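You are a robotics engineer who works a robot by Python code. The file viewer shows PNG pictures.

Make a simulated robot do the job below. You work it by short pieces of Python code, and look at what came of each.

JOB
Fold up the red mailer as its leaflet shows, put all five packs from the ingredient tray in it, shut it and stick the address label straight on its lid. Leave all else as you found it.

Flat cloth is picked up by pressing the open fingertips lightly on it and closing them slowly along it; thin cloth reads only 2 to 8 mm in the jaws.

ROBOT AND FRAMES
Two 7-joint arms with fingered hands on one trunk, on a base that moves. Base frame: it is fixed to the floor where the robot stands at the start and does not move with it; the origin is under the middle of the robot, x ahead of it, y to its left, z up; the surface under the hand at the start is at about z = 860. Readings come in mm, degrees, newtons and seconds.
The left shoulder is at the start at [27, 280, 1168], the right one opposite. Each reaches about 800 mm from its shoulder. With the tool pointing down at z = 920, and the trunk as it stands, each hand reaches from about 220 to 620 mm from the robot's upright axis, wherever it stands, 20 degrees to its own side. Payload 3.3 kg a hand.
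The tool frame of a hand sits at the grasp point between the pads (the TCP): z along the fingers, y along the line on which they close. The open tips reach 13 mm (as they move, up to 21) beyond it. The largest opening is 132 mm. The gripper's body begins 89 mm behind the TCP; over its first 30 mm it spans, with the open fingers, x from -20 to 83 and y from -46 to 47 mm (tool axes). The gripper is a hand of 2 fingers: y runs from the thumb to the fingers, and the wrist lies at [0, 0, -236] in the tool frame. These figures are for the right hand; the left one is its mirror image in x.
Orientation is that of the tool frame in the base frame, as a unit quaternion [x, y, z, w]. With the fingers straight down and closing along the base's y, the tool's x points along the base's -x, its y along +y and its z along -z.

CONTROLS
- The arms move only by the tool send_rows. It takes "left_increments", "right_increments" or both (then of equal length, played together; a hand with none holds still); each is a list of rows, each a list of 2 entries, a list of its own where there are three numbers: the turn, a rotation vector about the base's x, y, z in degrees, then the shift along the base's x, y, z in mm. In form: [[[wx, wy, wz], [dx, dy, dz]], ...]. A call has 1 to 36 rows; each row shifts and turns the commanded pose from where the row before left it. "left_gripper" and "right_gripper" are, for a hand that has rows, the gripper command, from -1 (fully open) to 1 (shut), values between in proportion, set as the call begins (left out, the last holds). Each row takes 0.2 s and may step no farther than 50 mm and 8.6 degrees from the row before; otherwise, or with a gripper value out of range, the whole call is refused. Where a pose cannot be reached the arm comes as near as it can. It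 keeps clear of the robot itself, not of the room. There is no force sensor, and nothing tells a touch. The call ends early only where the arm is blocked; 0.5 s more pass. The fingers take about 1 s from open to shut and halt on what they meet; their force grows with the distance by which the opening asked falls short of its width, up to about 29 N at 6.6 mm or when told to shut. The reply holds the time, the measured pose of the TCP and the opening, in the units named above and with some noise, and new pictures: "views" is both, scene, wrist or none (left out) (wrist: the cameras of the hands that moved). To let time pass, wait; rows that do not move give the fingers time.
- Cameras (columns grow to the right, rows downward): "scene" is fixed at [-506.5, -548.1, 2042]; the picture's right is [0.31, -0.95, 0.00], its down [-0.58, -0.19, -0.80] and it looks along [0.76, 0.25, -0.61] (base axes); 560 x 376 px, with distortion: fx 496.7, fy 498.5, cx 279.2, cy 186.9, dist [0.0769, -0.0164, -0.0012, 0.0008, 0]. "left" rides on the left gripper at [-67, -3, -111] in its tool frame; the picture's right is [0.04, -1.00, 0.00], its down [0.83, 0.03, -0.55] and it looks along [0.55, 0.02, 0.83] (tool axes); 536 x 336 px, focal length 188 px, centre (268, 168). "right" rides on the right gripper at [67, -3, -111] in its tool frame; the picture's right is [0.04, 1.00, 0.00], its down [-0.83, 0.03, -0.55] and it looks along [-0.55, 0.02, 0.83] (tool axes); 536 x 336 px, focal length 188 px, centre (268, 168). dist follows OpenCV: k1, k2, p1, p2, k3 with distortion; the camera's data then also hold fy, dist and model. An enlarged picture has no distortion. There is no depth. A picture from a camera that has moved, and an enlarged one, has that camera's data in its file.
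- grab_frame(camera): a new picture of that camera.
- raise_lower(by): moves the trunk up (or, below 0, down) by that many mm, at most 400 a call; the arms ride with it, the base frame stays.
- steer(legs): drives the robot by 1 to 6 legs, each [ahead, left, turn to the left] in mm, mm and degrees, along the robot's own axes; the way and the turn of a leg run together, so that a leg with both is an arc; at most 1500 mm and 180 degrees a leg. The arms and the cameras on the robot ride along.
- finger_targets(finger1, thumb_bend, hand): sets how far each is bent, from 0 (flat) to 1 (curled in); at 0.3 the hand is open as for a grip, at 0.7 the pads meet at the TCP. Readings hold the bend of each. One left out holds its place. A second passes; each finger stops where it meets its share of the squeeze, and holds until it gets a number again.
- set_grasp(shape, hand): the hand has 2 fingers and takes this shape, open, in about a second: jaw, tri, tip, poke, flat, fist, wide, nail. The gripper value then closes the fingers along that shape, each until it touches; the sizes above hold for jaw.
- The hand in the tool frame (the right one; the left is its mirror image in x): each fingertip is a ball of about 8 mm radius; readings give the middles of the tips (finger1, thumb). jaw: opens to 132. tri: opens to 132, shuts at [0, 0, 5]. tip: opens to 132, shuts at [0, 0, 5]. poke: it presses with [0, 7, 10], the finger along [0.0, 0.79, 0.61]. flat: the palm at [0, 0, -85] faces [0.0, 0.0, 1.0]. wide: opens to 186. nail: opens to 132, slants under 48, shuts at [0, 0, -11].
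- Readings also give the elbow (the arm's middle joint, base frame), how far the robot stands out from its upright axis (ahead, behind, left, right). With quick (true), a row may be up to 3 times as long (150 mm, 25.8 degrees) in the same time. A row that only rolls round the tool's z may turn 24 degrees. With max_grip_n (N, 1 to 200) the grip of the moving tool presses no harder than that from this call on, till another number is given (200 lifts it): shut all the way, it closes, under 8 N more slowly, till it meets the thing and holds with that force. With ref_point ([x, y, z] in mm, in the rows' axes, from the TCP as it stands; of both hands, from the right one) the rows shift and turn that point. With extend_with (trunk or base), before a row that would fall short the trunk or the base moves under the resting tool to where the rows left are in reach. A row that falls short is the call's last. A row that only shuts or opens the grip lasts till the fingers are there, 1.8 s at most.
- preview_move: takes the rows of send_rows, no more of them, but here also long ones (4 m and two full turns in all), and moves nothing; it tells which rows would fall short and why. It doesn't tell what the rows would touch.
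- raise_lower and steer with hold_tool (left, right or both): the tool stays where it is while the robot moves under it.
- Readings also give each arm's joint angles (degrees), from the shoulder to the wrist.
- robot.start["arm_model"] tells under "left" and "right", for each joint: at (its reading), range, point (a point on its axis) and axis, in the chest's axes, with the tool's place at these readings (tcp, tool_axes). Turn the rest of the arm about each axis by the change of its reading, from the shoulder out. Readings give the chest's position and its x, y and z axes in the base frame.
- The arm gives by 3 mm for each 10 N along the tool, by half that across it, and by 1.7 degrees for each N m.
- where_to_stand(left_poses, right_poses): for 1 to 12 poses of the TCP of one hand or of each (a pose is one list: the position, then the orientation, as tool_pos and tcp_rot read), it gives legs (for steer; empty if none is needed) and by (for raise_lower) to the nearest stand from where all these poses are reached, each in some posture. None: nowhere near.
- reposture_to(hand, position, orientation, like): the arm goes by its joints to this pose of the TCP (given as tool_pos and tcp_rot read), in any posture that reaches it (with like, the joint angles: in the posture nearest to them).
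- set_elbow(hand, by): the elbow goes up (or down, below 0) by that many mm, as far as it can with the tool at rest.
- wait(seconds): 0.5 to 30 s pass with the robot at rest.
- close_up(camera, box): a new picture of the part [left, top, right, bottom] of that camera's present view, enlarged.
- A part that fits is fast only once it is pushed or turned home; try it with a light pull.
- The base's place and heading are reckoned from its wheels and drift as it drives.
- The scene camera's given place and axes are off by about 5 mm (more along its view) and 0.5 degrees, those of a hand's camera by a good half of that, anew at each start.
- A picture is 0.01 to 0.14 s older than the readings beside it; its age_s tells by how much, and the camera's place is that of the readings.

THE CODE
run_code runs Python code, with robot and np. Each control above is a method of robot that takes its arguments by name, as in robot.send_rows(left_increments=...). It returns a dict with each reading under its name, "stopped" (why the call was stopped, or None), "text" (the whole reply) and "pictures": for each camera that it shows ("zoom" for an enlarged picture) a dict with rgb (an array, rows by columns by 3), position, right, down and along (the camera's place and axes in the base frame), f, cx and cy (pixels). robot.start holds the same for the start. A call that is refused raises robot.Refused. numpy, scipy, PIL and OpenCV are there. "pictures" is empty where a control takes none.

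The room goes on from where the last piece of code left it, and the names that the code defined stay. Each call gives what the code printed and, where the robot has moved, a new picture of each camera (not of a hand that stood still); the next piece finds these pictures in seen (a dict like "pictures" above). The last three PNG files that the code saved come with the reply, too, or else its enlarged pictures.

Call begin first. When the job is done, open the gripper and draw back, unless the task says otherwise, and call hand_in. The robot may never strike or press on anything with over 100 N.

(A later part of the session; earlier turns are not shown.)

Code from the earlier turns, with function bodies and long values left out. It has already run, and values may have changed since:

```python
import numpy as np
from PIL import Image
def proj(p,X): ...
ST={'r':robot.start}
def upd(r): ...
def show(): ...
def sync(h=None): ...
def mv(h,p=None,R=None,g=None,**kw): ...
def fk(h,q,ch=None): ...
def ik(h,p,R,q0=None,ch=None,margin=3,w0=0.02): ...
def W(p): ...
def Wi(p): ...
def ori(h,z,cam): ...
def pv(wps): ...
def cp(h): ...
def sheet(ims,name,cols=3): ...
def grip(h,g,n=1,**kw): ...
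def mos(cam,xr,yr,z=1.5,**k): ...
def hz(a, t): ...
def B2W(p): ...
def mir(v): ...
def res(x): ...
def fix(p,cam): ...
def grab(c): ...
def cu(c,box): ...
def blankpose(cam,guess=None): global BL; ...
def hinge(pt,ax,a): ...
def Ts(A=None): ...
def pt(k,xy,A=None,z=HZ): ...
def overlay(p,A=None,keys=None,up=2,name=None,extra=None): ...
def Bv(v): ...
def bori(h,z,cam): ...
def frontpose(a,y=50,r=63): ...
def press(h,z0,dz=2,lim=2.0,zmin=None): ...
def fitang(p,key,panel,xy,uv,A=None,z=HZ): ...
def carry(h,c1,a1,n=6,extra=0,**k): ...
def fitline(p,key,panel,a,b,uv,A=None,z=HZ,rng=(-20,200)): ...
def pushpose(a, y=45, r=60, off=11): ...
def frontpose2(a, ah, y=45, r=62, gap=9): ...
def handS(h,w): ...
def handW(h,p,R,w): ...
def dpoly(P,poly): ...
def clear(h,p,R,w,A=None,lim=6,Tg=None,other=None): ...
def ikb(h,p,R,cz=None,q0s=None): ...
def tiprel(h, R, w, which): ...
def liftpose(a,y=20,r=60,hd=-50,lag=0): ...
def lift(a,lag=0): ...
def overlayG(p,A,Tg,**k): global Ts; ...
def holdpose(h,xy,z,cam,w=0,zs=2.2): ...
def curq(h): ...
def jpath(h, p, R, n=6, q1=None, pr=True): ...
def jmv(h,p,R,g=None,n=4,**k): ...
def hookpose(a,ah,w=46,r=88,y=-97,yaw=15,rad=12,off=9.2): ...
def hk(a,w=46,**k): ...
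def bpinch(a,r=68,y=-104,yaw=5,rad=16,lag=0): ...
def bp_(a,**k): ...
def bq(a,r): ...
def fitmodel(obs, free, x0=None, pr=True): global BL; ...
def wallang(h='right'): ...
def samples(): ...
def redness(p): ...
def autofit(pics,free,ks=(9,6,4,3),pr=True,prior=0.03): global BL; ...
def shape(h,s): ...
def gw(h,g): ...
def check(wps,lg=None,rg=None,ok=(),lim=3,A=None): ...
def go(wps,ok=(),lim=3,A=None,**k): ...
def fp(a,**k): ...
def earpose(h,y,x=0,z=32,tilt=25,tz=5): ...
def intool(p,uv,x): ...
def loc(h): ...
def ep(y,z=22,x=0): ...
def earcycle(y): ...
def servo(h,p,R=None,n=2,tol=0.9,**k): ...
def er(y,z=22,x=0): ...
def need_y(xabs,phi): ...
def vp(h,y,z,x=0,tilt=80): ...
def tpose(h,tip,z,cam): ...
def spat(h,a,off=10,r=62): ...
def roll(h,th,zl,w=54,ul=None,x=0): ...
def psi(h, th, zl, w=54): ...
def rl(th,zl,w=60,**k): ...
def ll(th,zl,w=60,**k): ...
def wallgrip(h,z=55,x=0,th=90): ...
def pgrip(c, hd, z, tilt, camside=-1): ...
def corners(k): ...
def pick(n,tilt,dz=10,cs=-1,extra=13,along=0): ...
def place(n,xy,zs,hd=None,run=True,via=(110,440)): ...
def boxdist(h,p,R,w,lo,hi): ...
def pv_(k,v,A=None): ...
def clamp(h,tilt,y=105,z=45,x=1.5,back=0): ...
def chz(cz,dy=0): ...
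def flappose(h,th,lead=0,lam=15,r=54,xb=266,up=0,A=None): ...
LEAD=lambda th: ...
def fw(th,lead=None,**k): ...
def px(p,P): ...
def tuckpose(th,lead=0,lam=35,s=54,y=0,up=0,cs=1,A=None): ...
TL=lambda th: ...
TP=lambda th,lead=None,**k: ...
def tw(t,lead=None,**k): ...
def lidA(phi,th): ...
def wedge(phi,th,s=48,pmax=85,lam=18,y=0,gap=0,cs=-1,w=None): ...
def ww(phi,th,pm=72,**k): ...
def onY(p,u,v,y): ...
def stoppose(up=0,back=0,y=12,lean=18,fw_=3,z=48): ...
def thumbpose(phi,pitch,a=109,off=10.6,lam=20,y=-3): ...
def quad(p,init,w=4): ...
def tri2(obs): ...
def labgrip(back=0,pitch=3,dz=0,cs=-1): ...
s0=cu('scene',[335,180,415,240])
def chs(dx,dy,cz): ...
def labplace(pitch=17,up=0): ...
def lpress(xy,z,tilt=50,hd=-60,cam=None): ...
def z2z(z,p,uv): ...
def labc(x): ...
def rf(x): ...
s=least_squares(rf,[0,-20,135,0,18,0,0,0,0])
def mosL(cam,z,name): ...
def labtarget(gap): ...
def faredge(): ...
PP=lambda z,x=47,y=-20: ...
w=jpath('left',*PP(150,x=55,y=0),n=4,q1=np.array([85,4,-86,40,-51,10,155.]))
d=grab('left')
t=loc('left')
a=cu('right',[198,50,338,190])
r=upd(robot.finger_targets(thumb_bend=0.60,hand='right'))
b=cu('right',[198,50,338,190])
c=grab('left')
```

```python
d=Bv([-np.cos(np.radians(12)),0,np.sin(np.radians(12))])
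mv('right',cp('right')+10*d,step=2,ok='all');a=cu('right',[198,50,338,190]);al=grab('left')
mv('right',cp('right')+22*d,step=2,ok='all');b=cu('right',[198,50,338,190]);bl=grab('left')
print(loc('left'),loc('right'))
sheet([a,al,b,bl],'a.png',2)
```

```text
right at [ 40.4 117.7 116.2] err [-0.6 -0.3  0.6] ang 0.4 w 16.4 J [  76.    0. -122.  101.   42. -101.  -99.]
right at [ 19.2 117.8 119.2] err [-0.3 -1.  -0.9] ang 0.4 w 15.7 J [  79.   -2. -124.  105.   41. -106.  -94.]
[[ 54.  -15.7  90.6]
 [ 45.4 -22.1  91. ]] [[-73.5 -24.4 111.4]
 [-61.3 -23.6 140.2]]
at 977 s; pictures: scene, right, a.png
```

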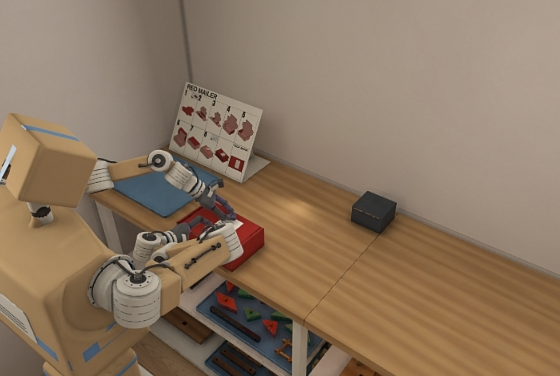

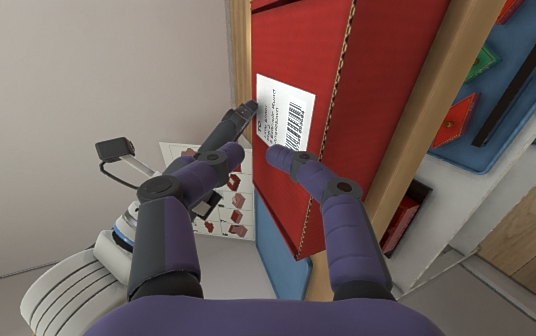

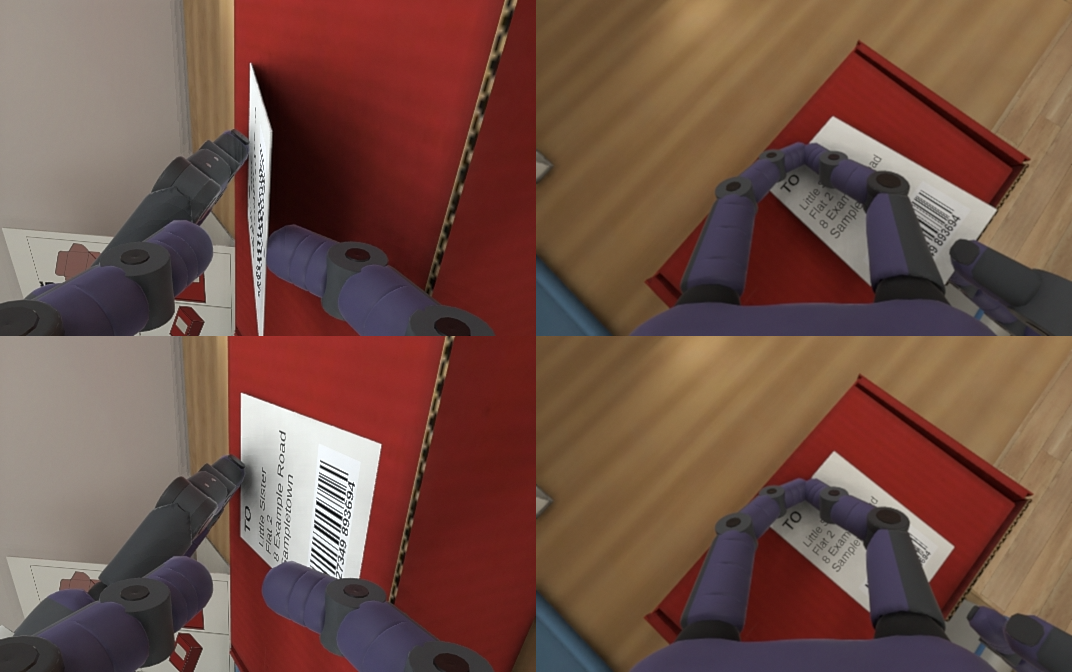

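```python
go([{'right':(cp('right')+[15,-120,50],None),'left':(cp('left')+[-10,10,55],None)}],step=15,ok='all')
grip('left',-1,n=4)
mv('left',[125,150,165],None)
mosL('left',78,'m.png')
def labmeasure():
    p=grab('left');C=[B2W([x,y,78.]) for x,y in((56,16),(56,-60),(-57,-60),(-57,16))]
    uv=np.array([np.ravel(proj(p,W(c))) for c in C]);lo=uv.min(0)-25;hi=uv.max(0)+25
    z=cu('left',[max(0,lo[0]),max(0,lo[1]),min(536,hi[0]),min(336,hi[1])]);return z
z=labmeasure();Image.fromarray(z['rgb']).resize((1072,672),Image.BICUBIC).save('a.png')
```

```text
left at [132.5 128.9 146. ] err [-0.1 -2.1 -0.1] ang 0.3 w 0.0 J [ 74.   4. -53.  61. -66. -27. 162.]
right at [ 33.9  -0.9 170.5] err [-0.6  0.3  0.4] ang 0.4 w 15.7 J [  90.   24. -125.  129.   33. -101.  -90.]
left at [124.9 148.1 163.8] err [-0.1 -1.9 -1.2] ang 0.3 w 131.1 J [ 74.   8. -50.  67. -71. -28. 166.]
at 982 s; pictures: scene, right, left, m.png, a.png
```

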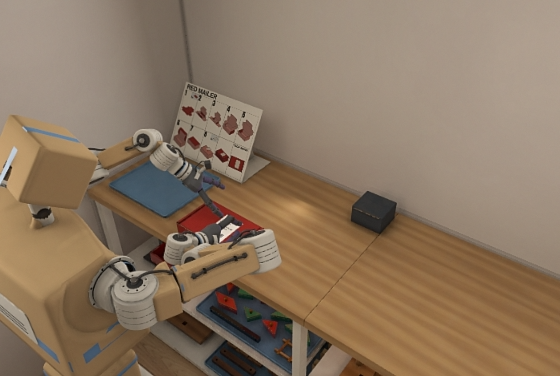

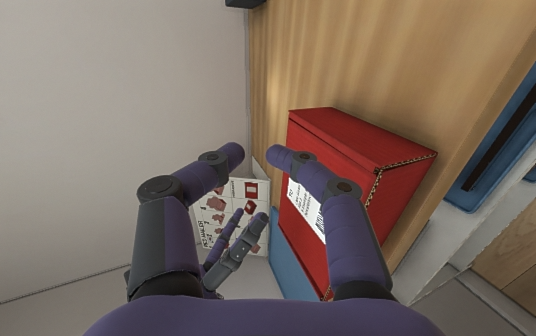

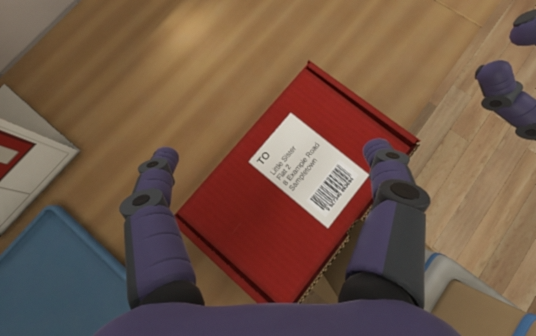

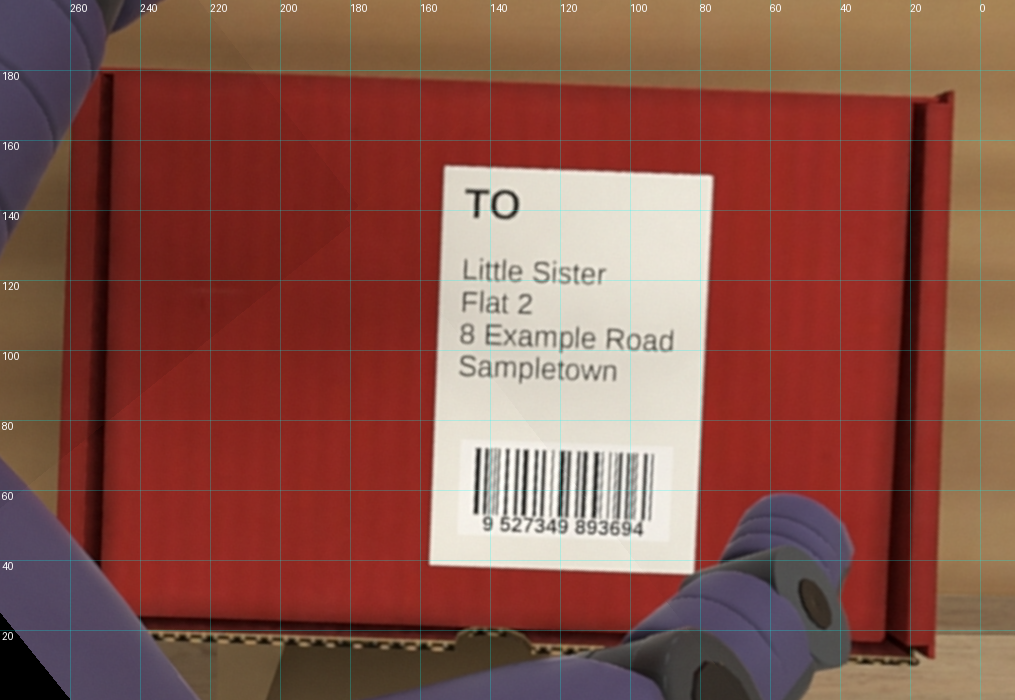

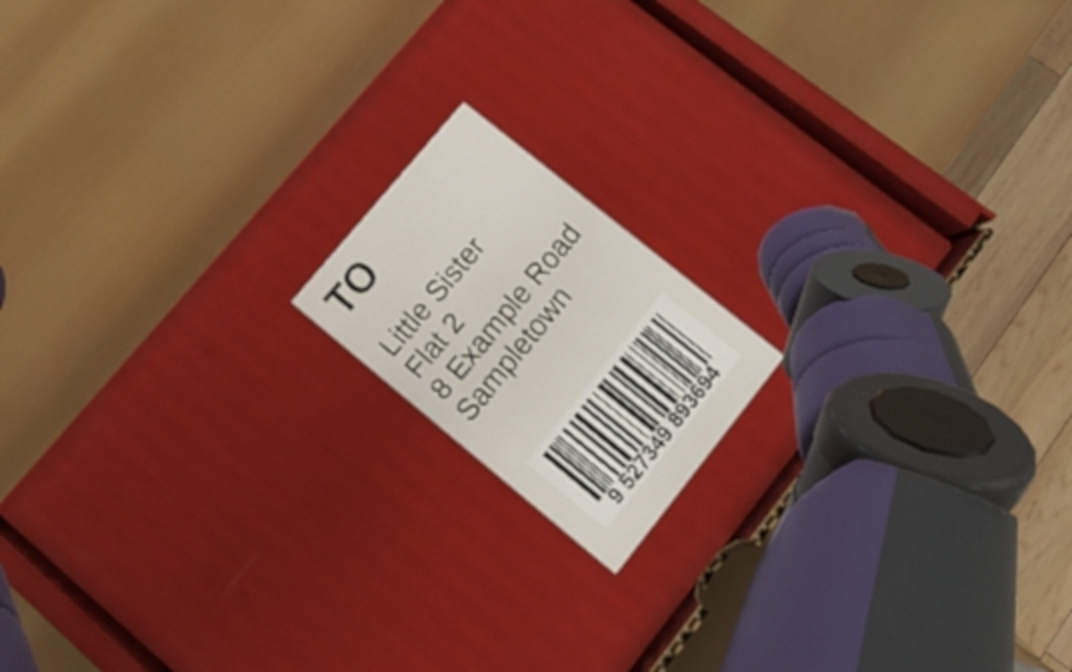

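```python
mv('right',[70,-90,170],None,g=-1)
grip('left',1,n=4)
lidz=lambda x: 79.7-(80-x)*0.026
PQ=lambda x,y,z: lpress((x,y),z,tilt=55,hd=-52,cam=[0.25,0.2,1])
pts=[(0,-21),(42,-21),(42,2),(42,-44),(0,-44),(-42,-44),(-42,-21),(-42,2),(0,2)]
pv([{'left':PQ(x,y,lidz(x)+8)} for x,y in pts])
print(np.round(ik('left',W(PQ(-42,2,90)[0]),PQ(-42,2,90)[1])[0]),np.round(ik('left',W(PQ(42,-44,90)[0]),PQ(42,-44,90)[1])[0]))
mv('left',*PQ(0,-21,105));print(loc('left'))
```

```text
right at [ 70.7 -90.8 170.9] err [ 0.7 -0.8  0.9] ang 0.4 w 130.8 J [  84.   46. -119.  128.   37.  -81. -106.]
PV: left hand would fall short: row 6, 7, 8 (row 6: the arm would meet the robot's body; short by 7.0 mm and 0.0 degrees; another posture of the arm reaches the last pose; with extend_with the robot looks for a place from which the rows are in reach)
[ 49. -10. -13.  68. -81. -66. 169.] [ 77. -13. -44.  22. -58. -30. 162.]
left at [ 95.5 119.1 107.9] err [ 2.3 -1.3 -1.2] ang 0.3 w 0.0 J [ 62.  -7. -25.  56. -78. -54. 175.]
[[  4.1 -20.  102.6]
 [ -0.6 -26.3 107.1]]
at 992 s; pictures: scene, right, left
```

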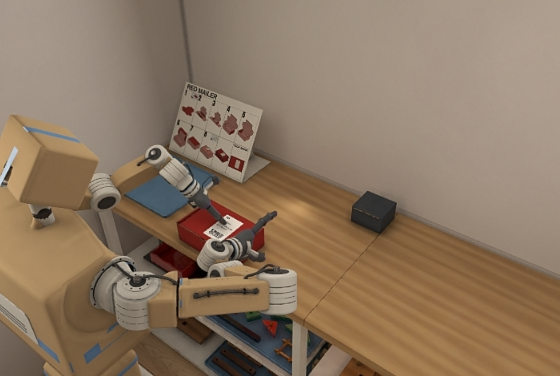

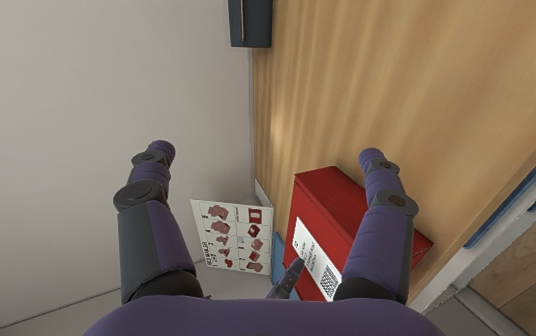

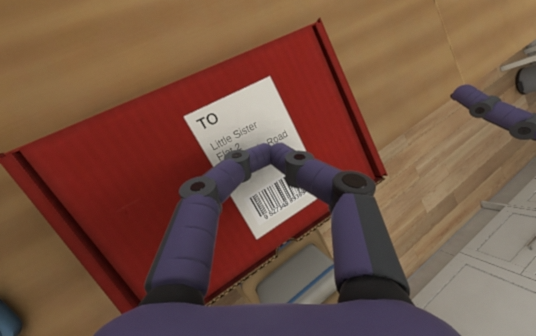

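```python
PQ=lambda x,y,z: lpress((x,y),z,tilt=50,hd=-45,cam=[-0.08,-0.08,1])
mv('left',*PQ(0,-21,108))
pv([{'left':PQ(x,y,lidz(x)+8)} for x,y in pts]);print(loc('left'))
```

```text
left at [ 93.3 118.9 112.4] err [ 0.6 -1.5  0.6] ang 0.6 w 0.0 J [ 58.  -3. -32.  70. -73. -52. 147.]
PV: every row is in reach
[[  3.4 -21.1 108.6]
 [ -4.7 -25.1 109.6]]
at 994 s; pictures: scene, left
```

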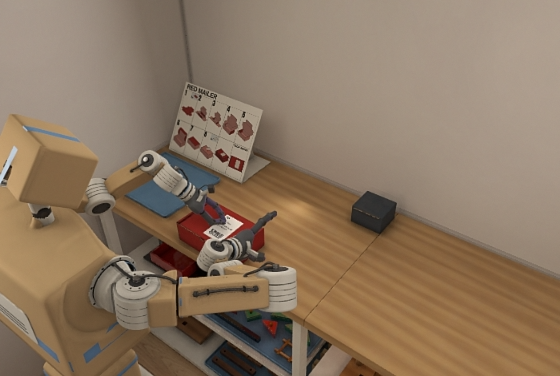

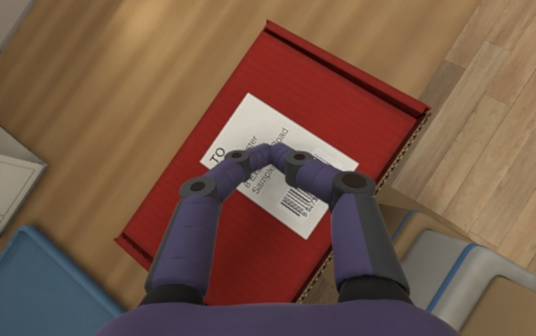

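```python
def presspt(x,y,zs=(13,10,8,6.5,5),dwell=1.0,need=3.0):
    mv('left',*PQ(x,y,lidz(x)+18),ok='all',quiet=True,step=15)
    e0=loc('left')[:,2].mean()-(lidz(x)+18);out=[]
    for dz in zs:
        mv('left',*PQ(x,y,lidz(x)+dz-max(e0,0)*0),ok='all',quiet=True,step=3)
        e=loc('left')[:,2].mean()-(lidz(x)+dz);out.append((dz,round(e,1)))
        if e-max(e0,0)>=need: break
    upd(robot.wait(seconds=dwell));t=loc('left')
    mv('left',*PQ(x,y,lidz(x)+18),ok='all',quiet=True,step=5)
    print((x,y),'e0 %.1f'%e0,out,t.mean(0))
import io,contextlib
presspt(0,-21,dwell=2)
a=cu('right',[270,160,440,330]);Image.fromarray(a['rgb']).resize((1072,672)).save('a.png')
```

```text
left at [ 93.  119.8  92.2] err [ 0.3 -0.6  4.2] ang 0.6 w 0.0 J [ 55.  -2. -34.  70. -68. -51. 142.]
(0, -21) e0 1.3 [(13, np.float64(2.6)), (10, np.float64(0.8)), (8, np.float64(2.4)), (6.5, np.float64(4.8))] [ -0.9 -22.3  88.9]
at 1001 s; pictures: scene, left, a.png
```

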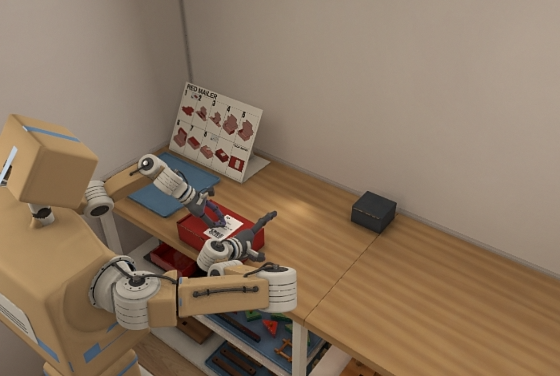

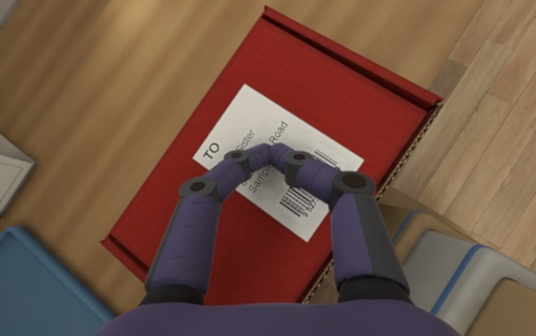

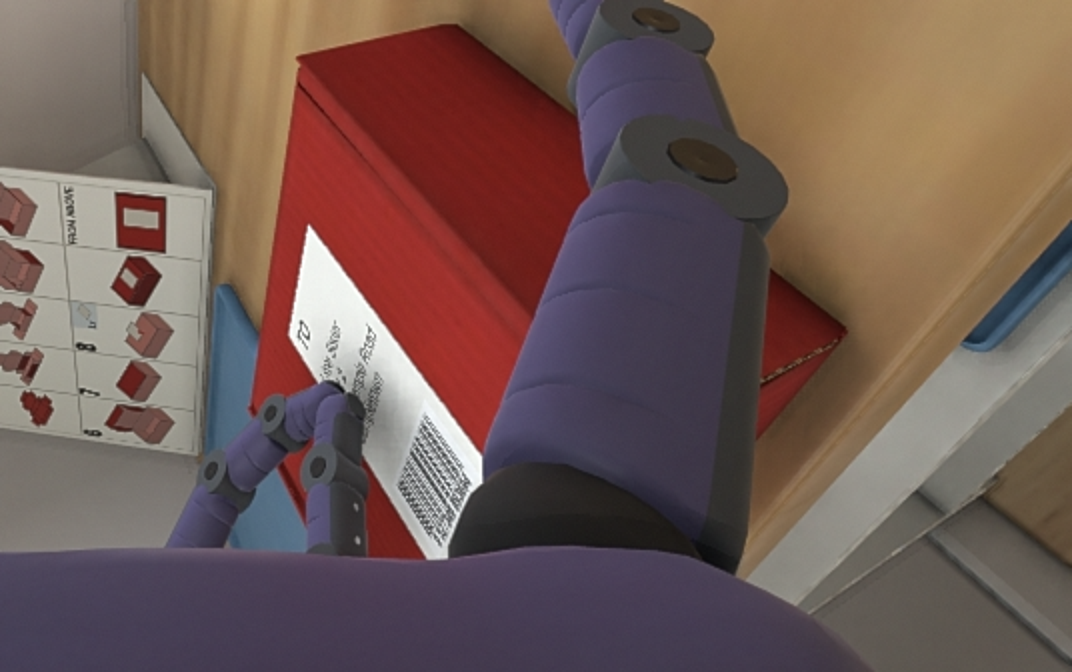

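```python
for x,y in pts[1:]: presspt(x,y,zs=(10,8,7),dwell=1.0,need=2.6)
mv('left',*PP(165,x=28,y=12),ok='all');grip('left',-1,n=4)
mosL('left',78,'m.png')
```

```text
(42, -21) e0 0.4 [(10, np.float64(1.2)), (8, np.float64(3.4))] [ 41.6 -22.1  89.8]
left at [138.4 139.7  93.8] err [ 2.8 -2.   1.3] ang 0.5 w 0.0 J [ 61.  -1. -33.  56. -63. -45. 132.]
left at [138.3 139.5  93.5] err [ 2.7 -2.3  3. ] ang 0.4 w 0.0 J [ 61.  -1. -33.  56. -62. -45. 132.]
left at [136.8 138.7 100.9] err [ 1.3 -3.   0.4] ang 0.4 w 0.0 J [ 62.  -1. -32.  56. -64. -46. 133.]
(42, 2) e0 1.0 [(10, np.float64(1.9)), (8, np.float64(3.7))] [43.5 -0.6 90.3]
left at [135.6  94.5  94.1] err [ 1.8 -1.3  3.6] ang 0.5 w 0.0 J [ 63.  -8. -35.  49. -56. -46. 129.]
(42, -44) e0 0.9 [(10, np.float64(2.5)), (8, np.float64(4.3))] [ 43.  -45.6  91. ]
left at [93.  95.  92.1] err [ 1.2 -2.4  2.6] ang 0.4 w 0.0 J [ 55.  -5. -34.  67. -64. -54. 139.]
(0, -44) e0 0.3 [(10, np.float64(1.4)), (8, np.float64(3.3))] [  0.4 -46.2  88.9]
left at [50.3 96.9 89.6] err [ 0.5 -2.1  2.2] ang 0.4 w 0.0 J [ 49.  -5. -33.  80. -74. -59. 150.]
(-42, -44) e0 0.3 [(10, np.float64(0.5)), (8, np.float64(2.3)), (7, np.float64(3.1))] [-42.5 -45.9  86.6]
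left at [ 51.6 120.3  91. ] err [ 0.8 -1.7  2.6] ang 0.1 w 0.0 J [ 48.  -2. -30.  82. -79. -58. 152.]
left at [ 52.9 119.7  98.6] err [ 2.2 -2.3  0.2] ang 0.2 w 0.0 J [ 49.  -3. -29.  82. -82. -59. 154.]
(-42, -21) e0 0.2 [(10, np.float64(1.4)), (8, np.float64(3.2))] [-42.  -23.   87.6]
left at [ 53.4 144.6  90.1] err [ 1.8 -0.3  2.7] ang 0.4 w 0.0 J [ 50.   4. -34.  86. -80. -52. 158.]
(-42, 2) e0 -0.9 [(10, np.float64(0.4)), (8, np.float64(2.1)), (7, np.float64(3.0))] [-41.4   1.4  86.6]
left at [ 94.  141.4  91.8] err [ 0.4 -1.9  2.3] ang 0.2 w 0.0 J [ 56.   3. -37.  73. -70. -47. 147.]
(0, 2) e0 -0.1 [(10, np.float64(0.7)), (8, np.float64(2.6))] [-0.6 -0.1 88.3]
left at [122.2 153.  169.1] err [0.2 0.5 0.4] ang 0.4 w 0.0 J [ 67.   1. -29.  64. -80. -44. 156.]
at 1038 s; pictures: scene, left, m.png
```

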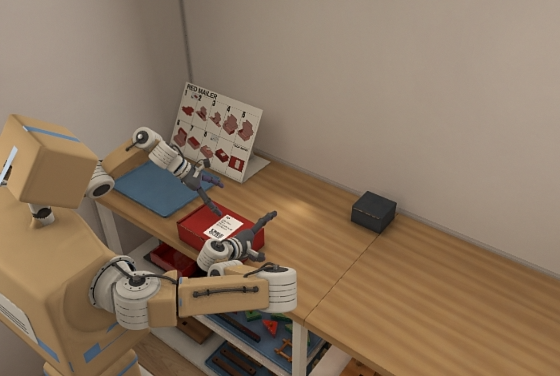

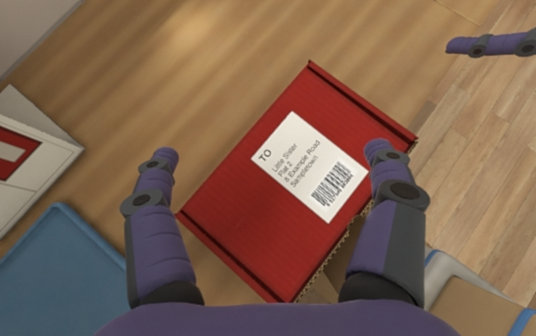

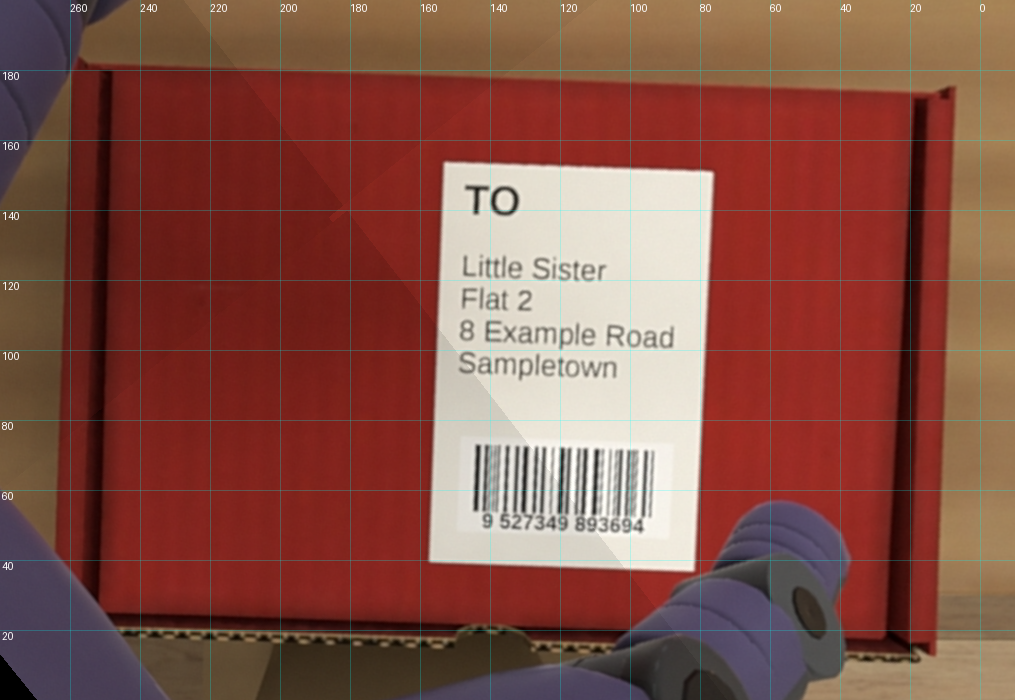

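```python
grip('left',1,n=4)
mv('left',*PQ(-12,-21,lidz(-12)+18),ok='all',quiet=True)
mv('left',*PQ(-12,-21,lidz(-12)+8.5),ok='all',step=3);print(loc('left'));a=cu('left',[170,60,390,260])
mv('left',*PQ(-3,-21,lidz(-3)+8.5),ok='all',step=1.5);print(loc('left'));b=cu('left',[170,60,390,260])
mv('left',*PQ(-3,-21,lidz(-3)+20),ok='all',step=5,quiet=True)
mv('left',*PP(165,x=28,y=12),ok='all');grip('left',-1,n=4)
sheet([a,b],'a.png',2);mosL('left',78,'m.png')
```

```text
left at [ 80.7 118.   92.1] err [-0.  -2.8  2.5] ang 0.4 w 0.0 J [ 56.   1. -39.  74. -69. -49. 150.]
[[ -9.3 -21.7  87.9]
 [-17.2 -25.8  89.4]]
left at [ 89.1 118.6  91.2] err [-0.6 -1.9  1.3] ang 0.5 w 0.0 J [ 57.   1. -39.  72. -68. -48. 148.]
[[ -1.  -20.8  87. ]
 [ -8.8 -24.9  88.5]]
left at [122.6 152.4 171.2] err [ 0.6 -0.1  2.5] ang 0.4 w 0.0 J [ 67.   1. -28.  64. -80. -44. 156.]
at 1052 s; pictures: scene, a.png, m.png
```

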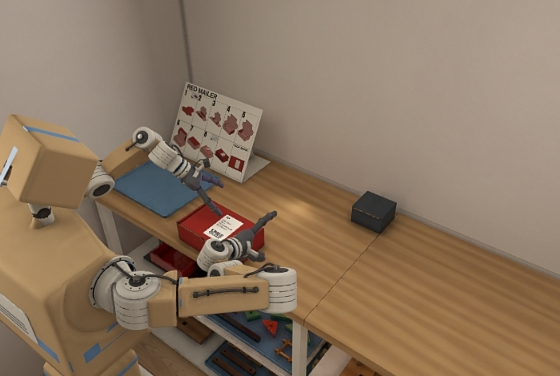

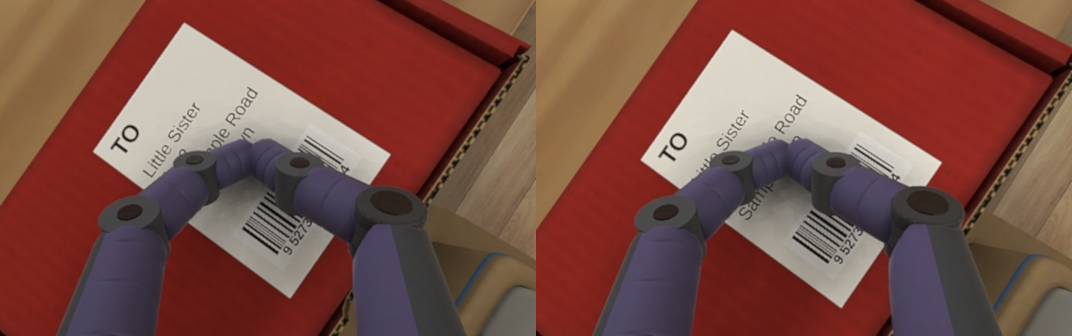

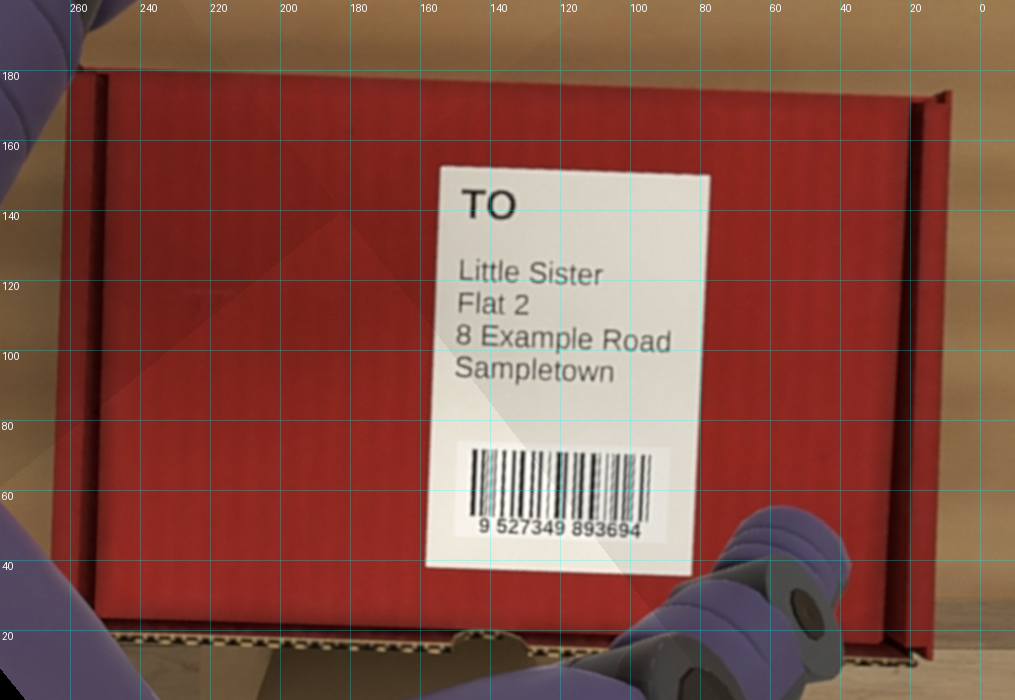

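```python
go([{'left':([40,330,250],None),'right':([70,-160,230],None)}],step=30)
upd(robot.wait(seconds=10))
s=grab('scene');s0=robot.start['pictures']['scene']
a=Image.fromarray(s0['rgb']).resize((1120,752),Image.BICUBIC);b=Image.fromarray(s['rgb']).resize((1120,752),Image.BICUBIC)
a.save('s0.png');b.save('s1.png')
Image.fromarray(cu('scene',[165,185,285,280])['rgb']).resize((1120,752),Image.BICUBIC).save('z.png')
```

```text
SHORT ['left hand out of reach, approached as far as the arm can: row 3 (row 3: joint 5, 7 at its end (1 is at the shoulder); short by 17.0 mm and 0.0 degrees)']
left at [ 99.1 205.3 192. ] J [ 72.  16. -40.  80. -84. -29. 173.]
right at [  69.1 -114.7  189.8] J [  59.   51.  -88.  131.   44.  -79. -134.]
Traceback (most recent call last):
  File "code195", line 1, in <module>
    go([{'left':([40,330,250],None),'right':([70,-160,230],None)}],step=30)
    ~~^^^^^^^^^^^^^^^^^^^^^^^^^^^^^^^^^^^^^^^^^^^^^^^^^^^^^^^^^^^^^^^^^^^^^
  File "code67", line 30, in go
    return _go([{a:b for a,b in w.items() if a!='A'} for w in wps],**k)
  File "code14", line 21, in go
    raise RuntimeError('move fell short')
RuntimeError: move fell short
at 1053 s; pictures: scene, right, left
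```

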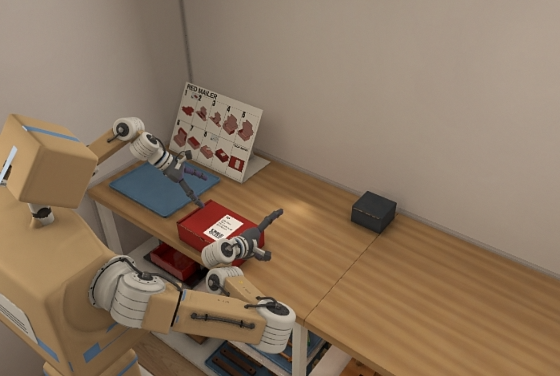

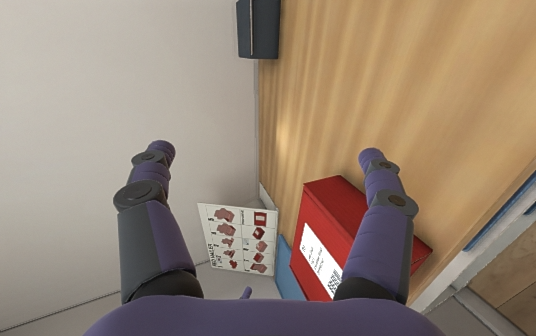

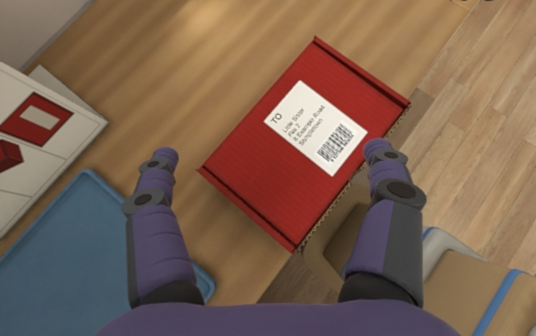

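```python
sync('left');sync('right')
w=jpath('left',[40,330,250],ori('left',hz(-15,55),[-0.3,-1,0]),n=3);pv(w);go(w,lim=20)
mv('right',[70,-230,230],None)
upd(robot.wait(seconds=10))
s=grab('scene');s0=robot.start['pictures']['scene']
a=Image.fromarray(s0['rgb']).resize((1120,752),Image.BICUBIC);b=Image.fromarray(s['rgb']).resize((1120,752),Image.BICUBIC)
a.save('s0.png');b.save('s1.png')
Image.fromarray(cu('scene',[165,185,285,280])['rgb']).resize((1120,752),Image.BICUBIC).save('z.png')
```

```text
jpath left [115.  34. -92. 113. -78.  -9. 153.] e 0.0
PV: every row is in reach
left at [ 40.  332.2 247.5] err [ 0.   2.2 -2.5] ang 0.2 w 132.0 J [112.  35. -87. 114. -81. -10. 153.]
STOPPED: stopped in row 5 (right hand): the arm was blocked; the commanded pose is now the measured one
SHORT []
right at [  69.4 -162.4  216.3] J [  29.   40.  -44.  133.   50.  -79. -172.]
Traceback (most recent call last):
  File "code196", line 3, in <module>
    mv('right',[70,-230,230],None)
    ~~^^^^^^^^^^^^^^^^^^^^^^^^^^^^
  File "code5", line 56, in mv
    return go({h:(p,R)},**({'lg':g} if h=='left' else {'rg':g}),**kw)
  File "code67", line 30, in go
    return _go([{a:b for a,b in w.items() if a!='A'} for w in wps],**k)
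  File "code14", line 21, in go
    raise RuntimeError('move fell short')
RuntimeError: move fell short
at 1059 s; pictures: scene, right, left
```

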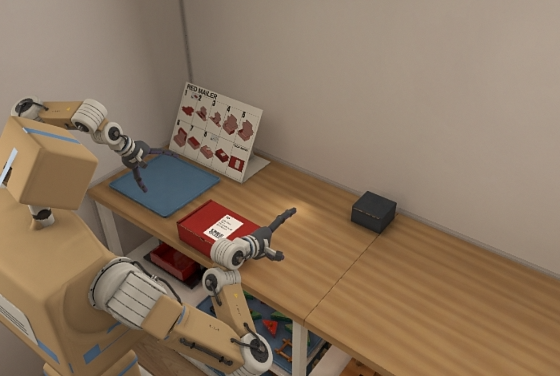

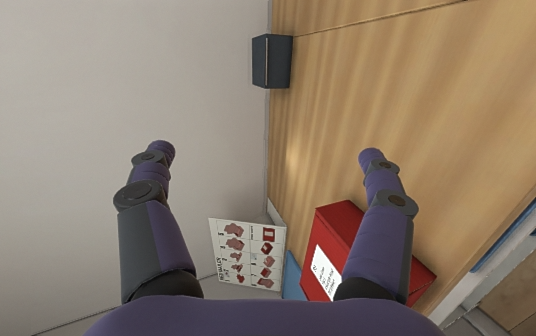

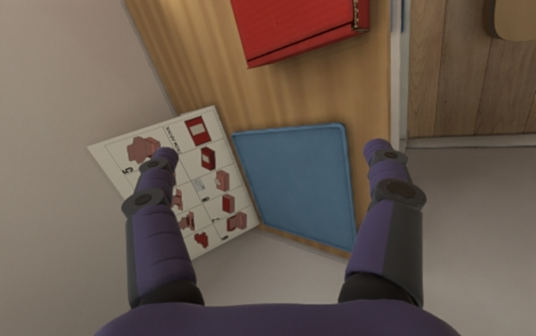

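```python
sync('right');show()
q=curq('right');P=fk('right',q)[2];print(np.round([Wi(p) for p in P]))
w=jpath('right',[90,-200,260],ori('right',hz(10,55),[0,-1,0]),n=3);pv(w);print(check(w,lim=20))
```

```text
left [ 644.9  235.3 1107.3] [0.85, 0.433, 0.142, 0.264] w 132.0 J [112.7, 34.7, -86.7, 113.2, -81.9, -8.8, 152.9] elb [515.4, 528.5, 1330.4]
right [ 506.9 -240.4 1076.3] [-0.451, 0.691, -0.479, 0.299] w 130.8 J [28.8, 40.4, -43.5, 133.4, 49.9, -79.2, -171.8] elb [119.8, -260.0, 1036.7]
t 1059.0 base [129.9, 221.3, -19.4] chest [134.6, 217.0, 1234.1] out [557.0, 293.0, 481.0, 528.0] [-516.0, 245.0]
[[-419.  -69.  375.]
 [-419. -135.  375.]
 [-387. -192.  316.]
 [-290. -309.  177.]
 [-193. -148.  246.]
 [-155. -140.  305.]
 [-104. -145.  285.]]
jpath right [112.  52. -88.  95. -78.  -5. -49.] e 0.0
PV: every row is in reach
{}
at 1059 s; pictures: scene
```

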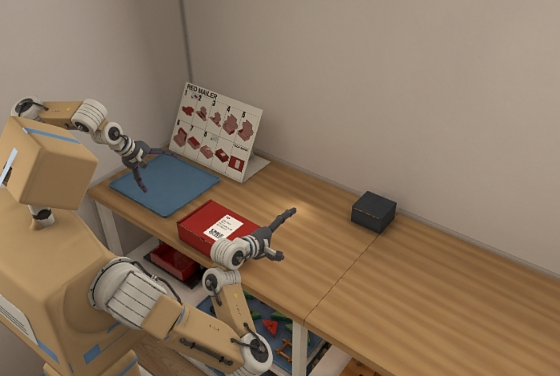

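```python
go(w,step=20,astep=5,lim=20)
upd(robot.wait(seconds=10))
s=grab('scene');s0=robot.start['pictures']['scene']
a=Image.fromarray(s0['rgb']).resize((1120,752),Image.BICUBIC);b=Image.fromarray(s['rgb']).resize((1120,752),Image.BICUBIC)
a.save('s0.png');b.save('s1.png')
Image.fromarray(cu('scene',[165,185,285,280])['rgb']).resize((1120,752),Image.BICUBIC).save('z.png')
```

```text
right at [  89.8 -198.4  261.9] err [-0.2  1.6  1.9] ang 0.2 w 130.8 J [107.  52. -78.  96. -84.  -8. -49.]
at 1075 s; pictures: scene, right, s0.png, s1.png, z.png
```

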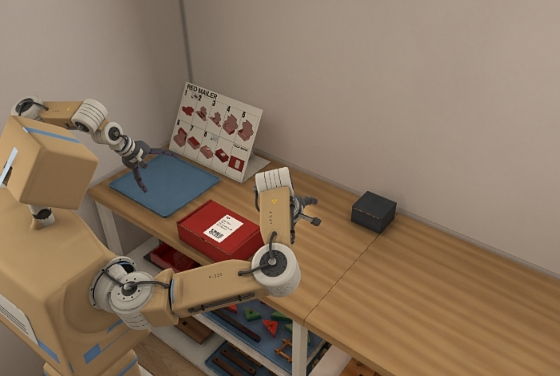

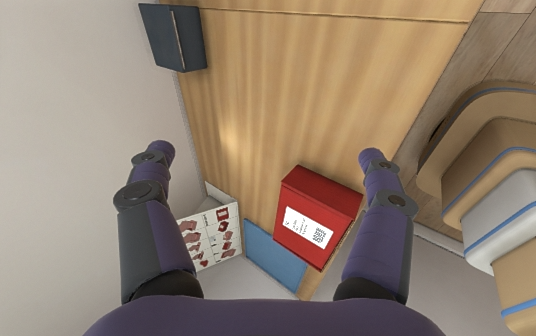

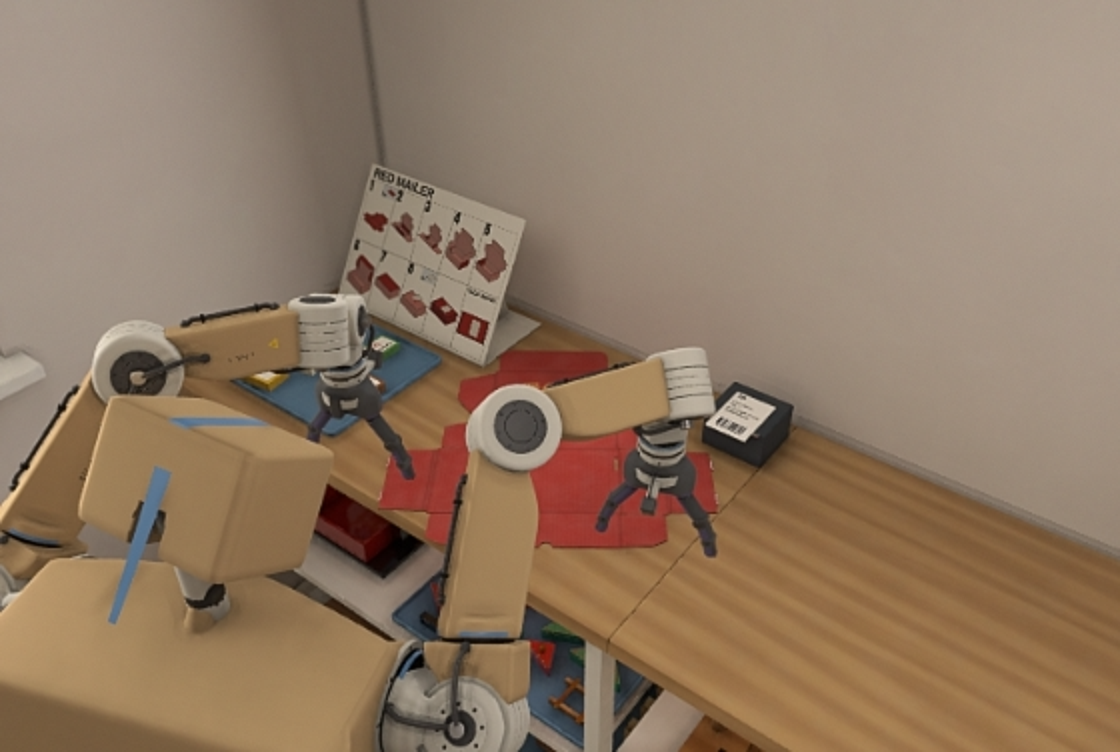

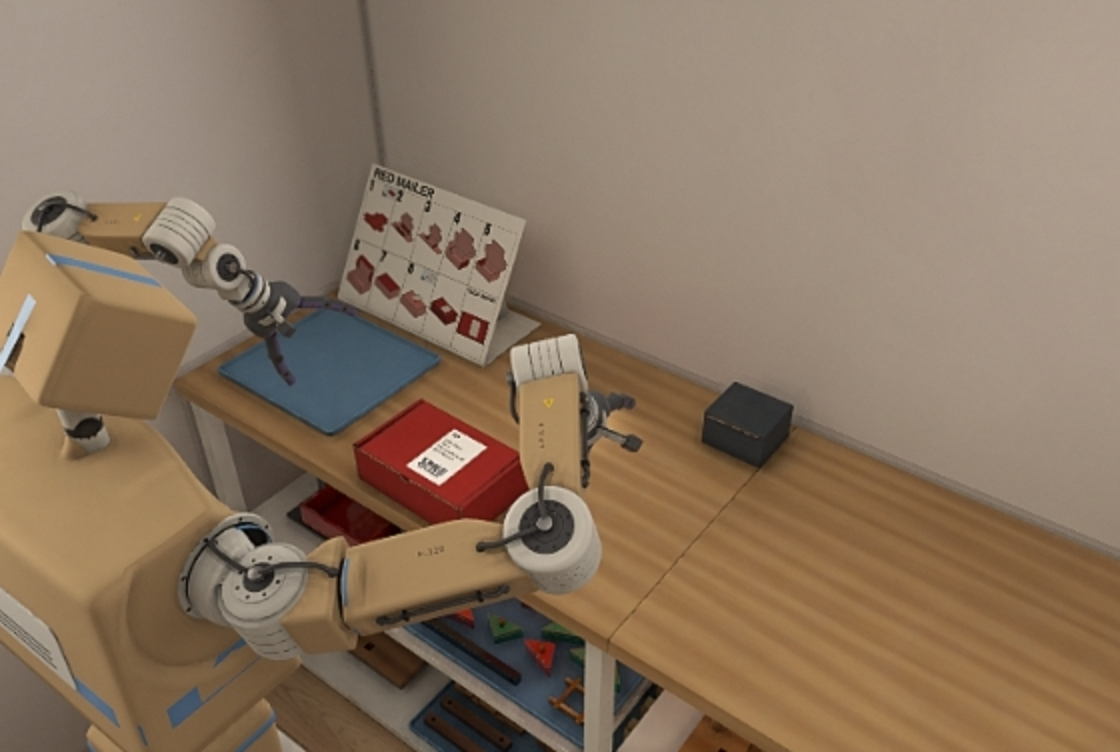

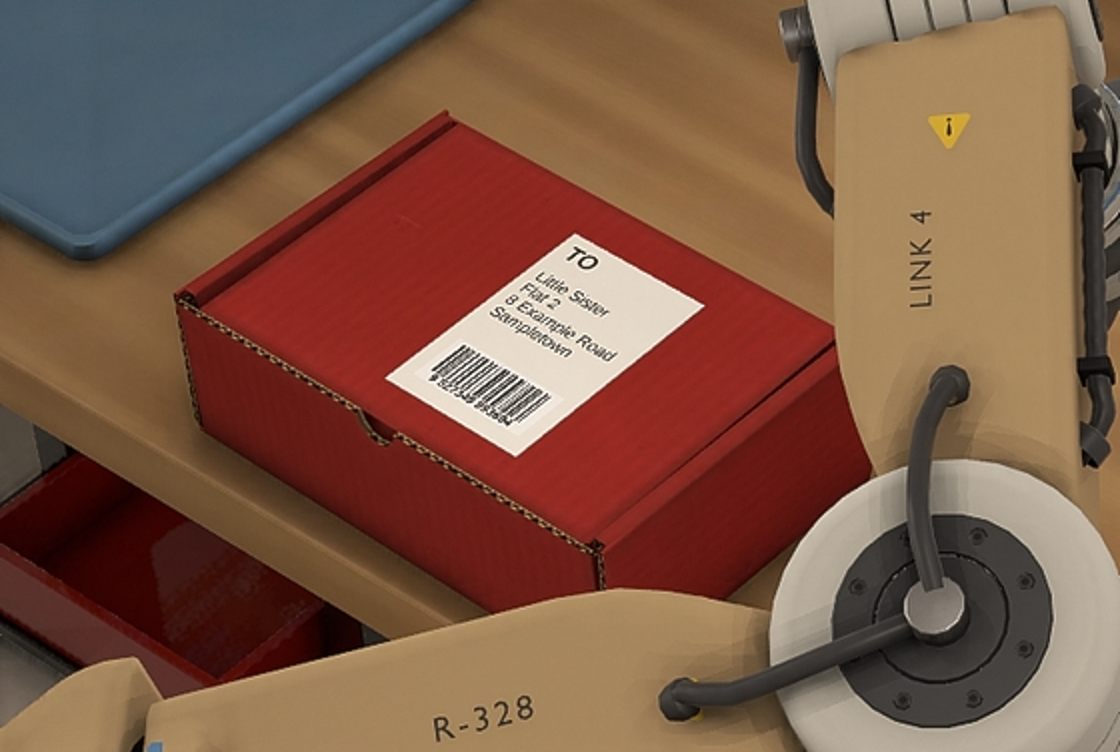

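Request:
hand_in()

```text
Handed in.
```

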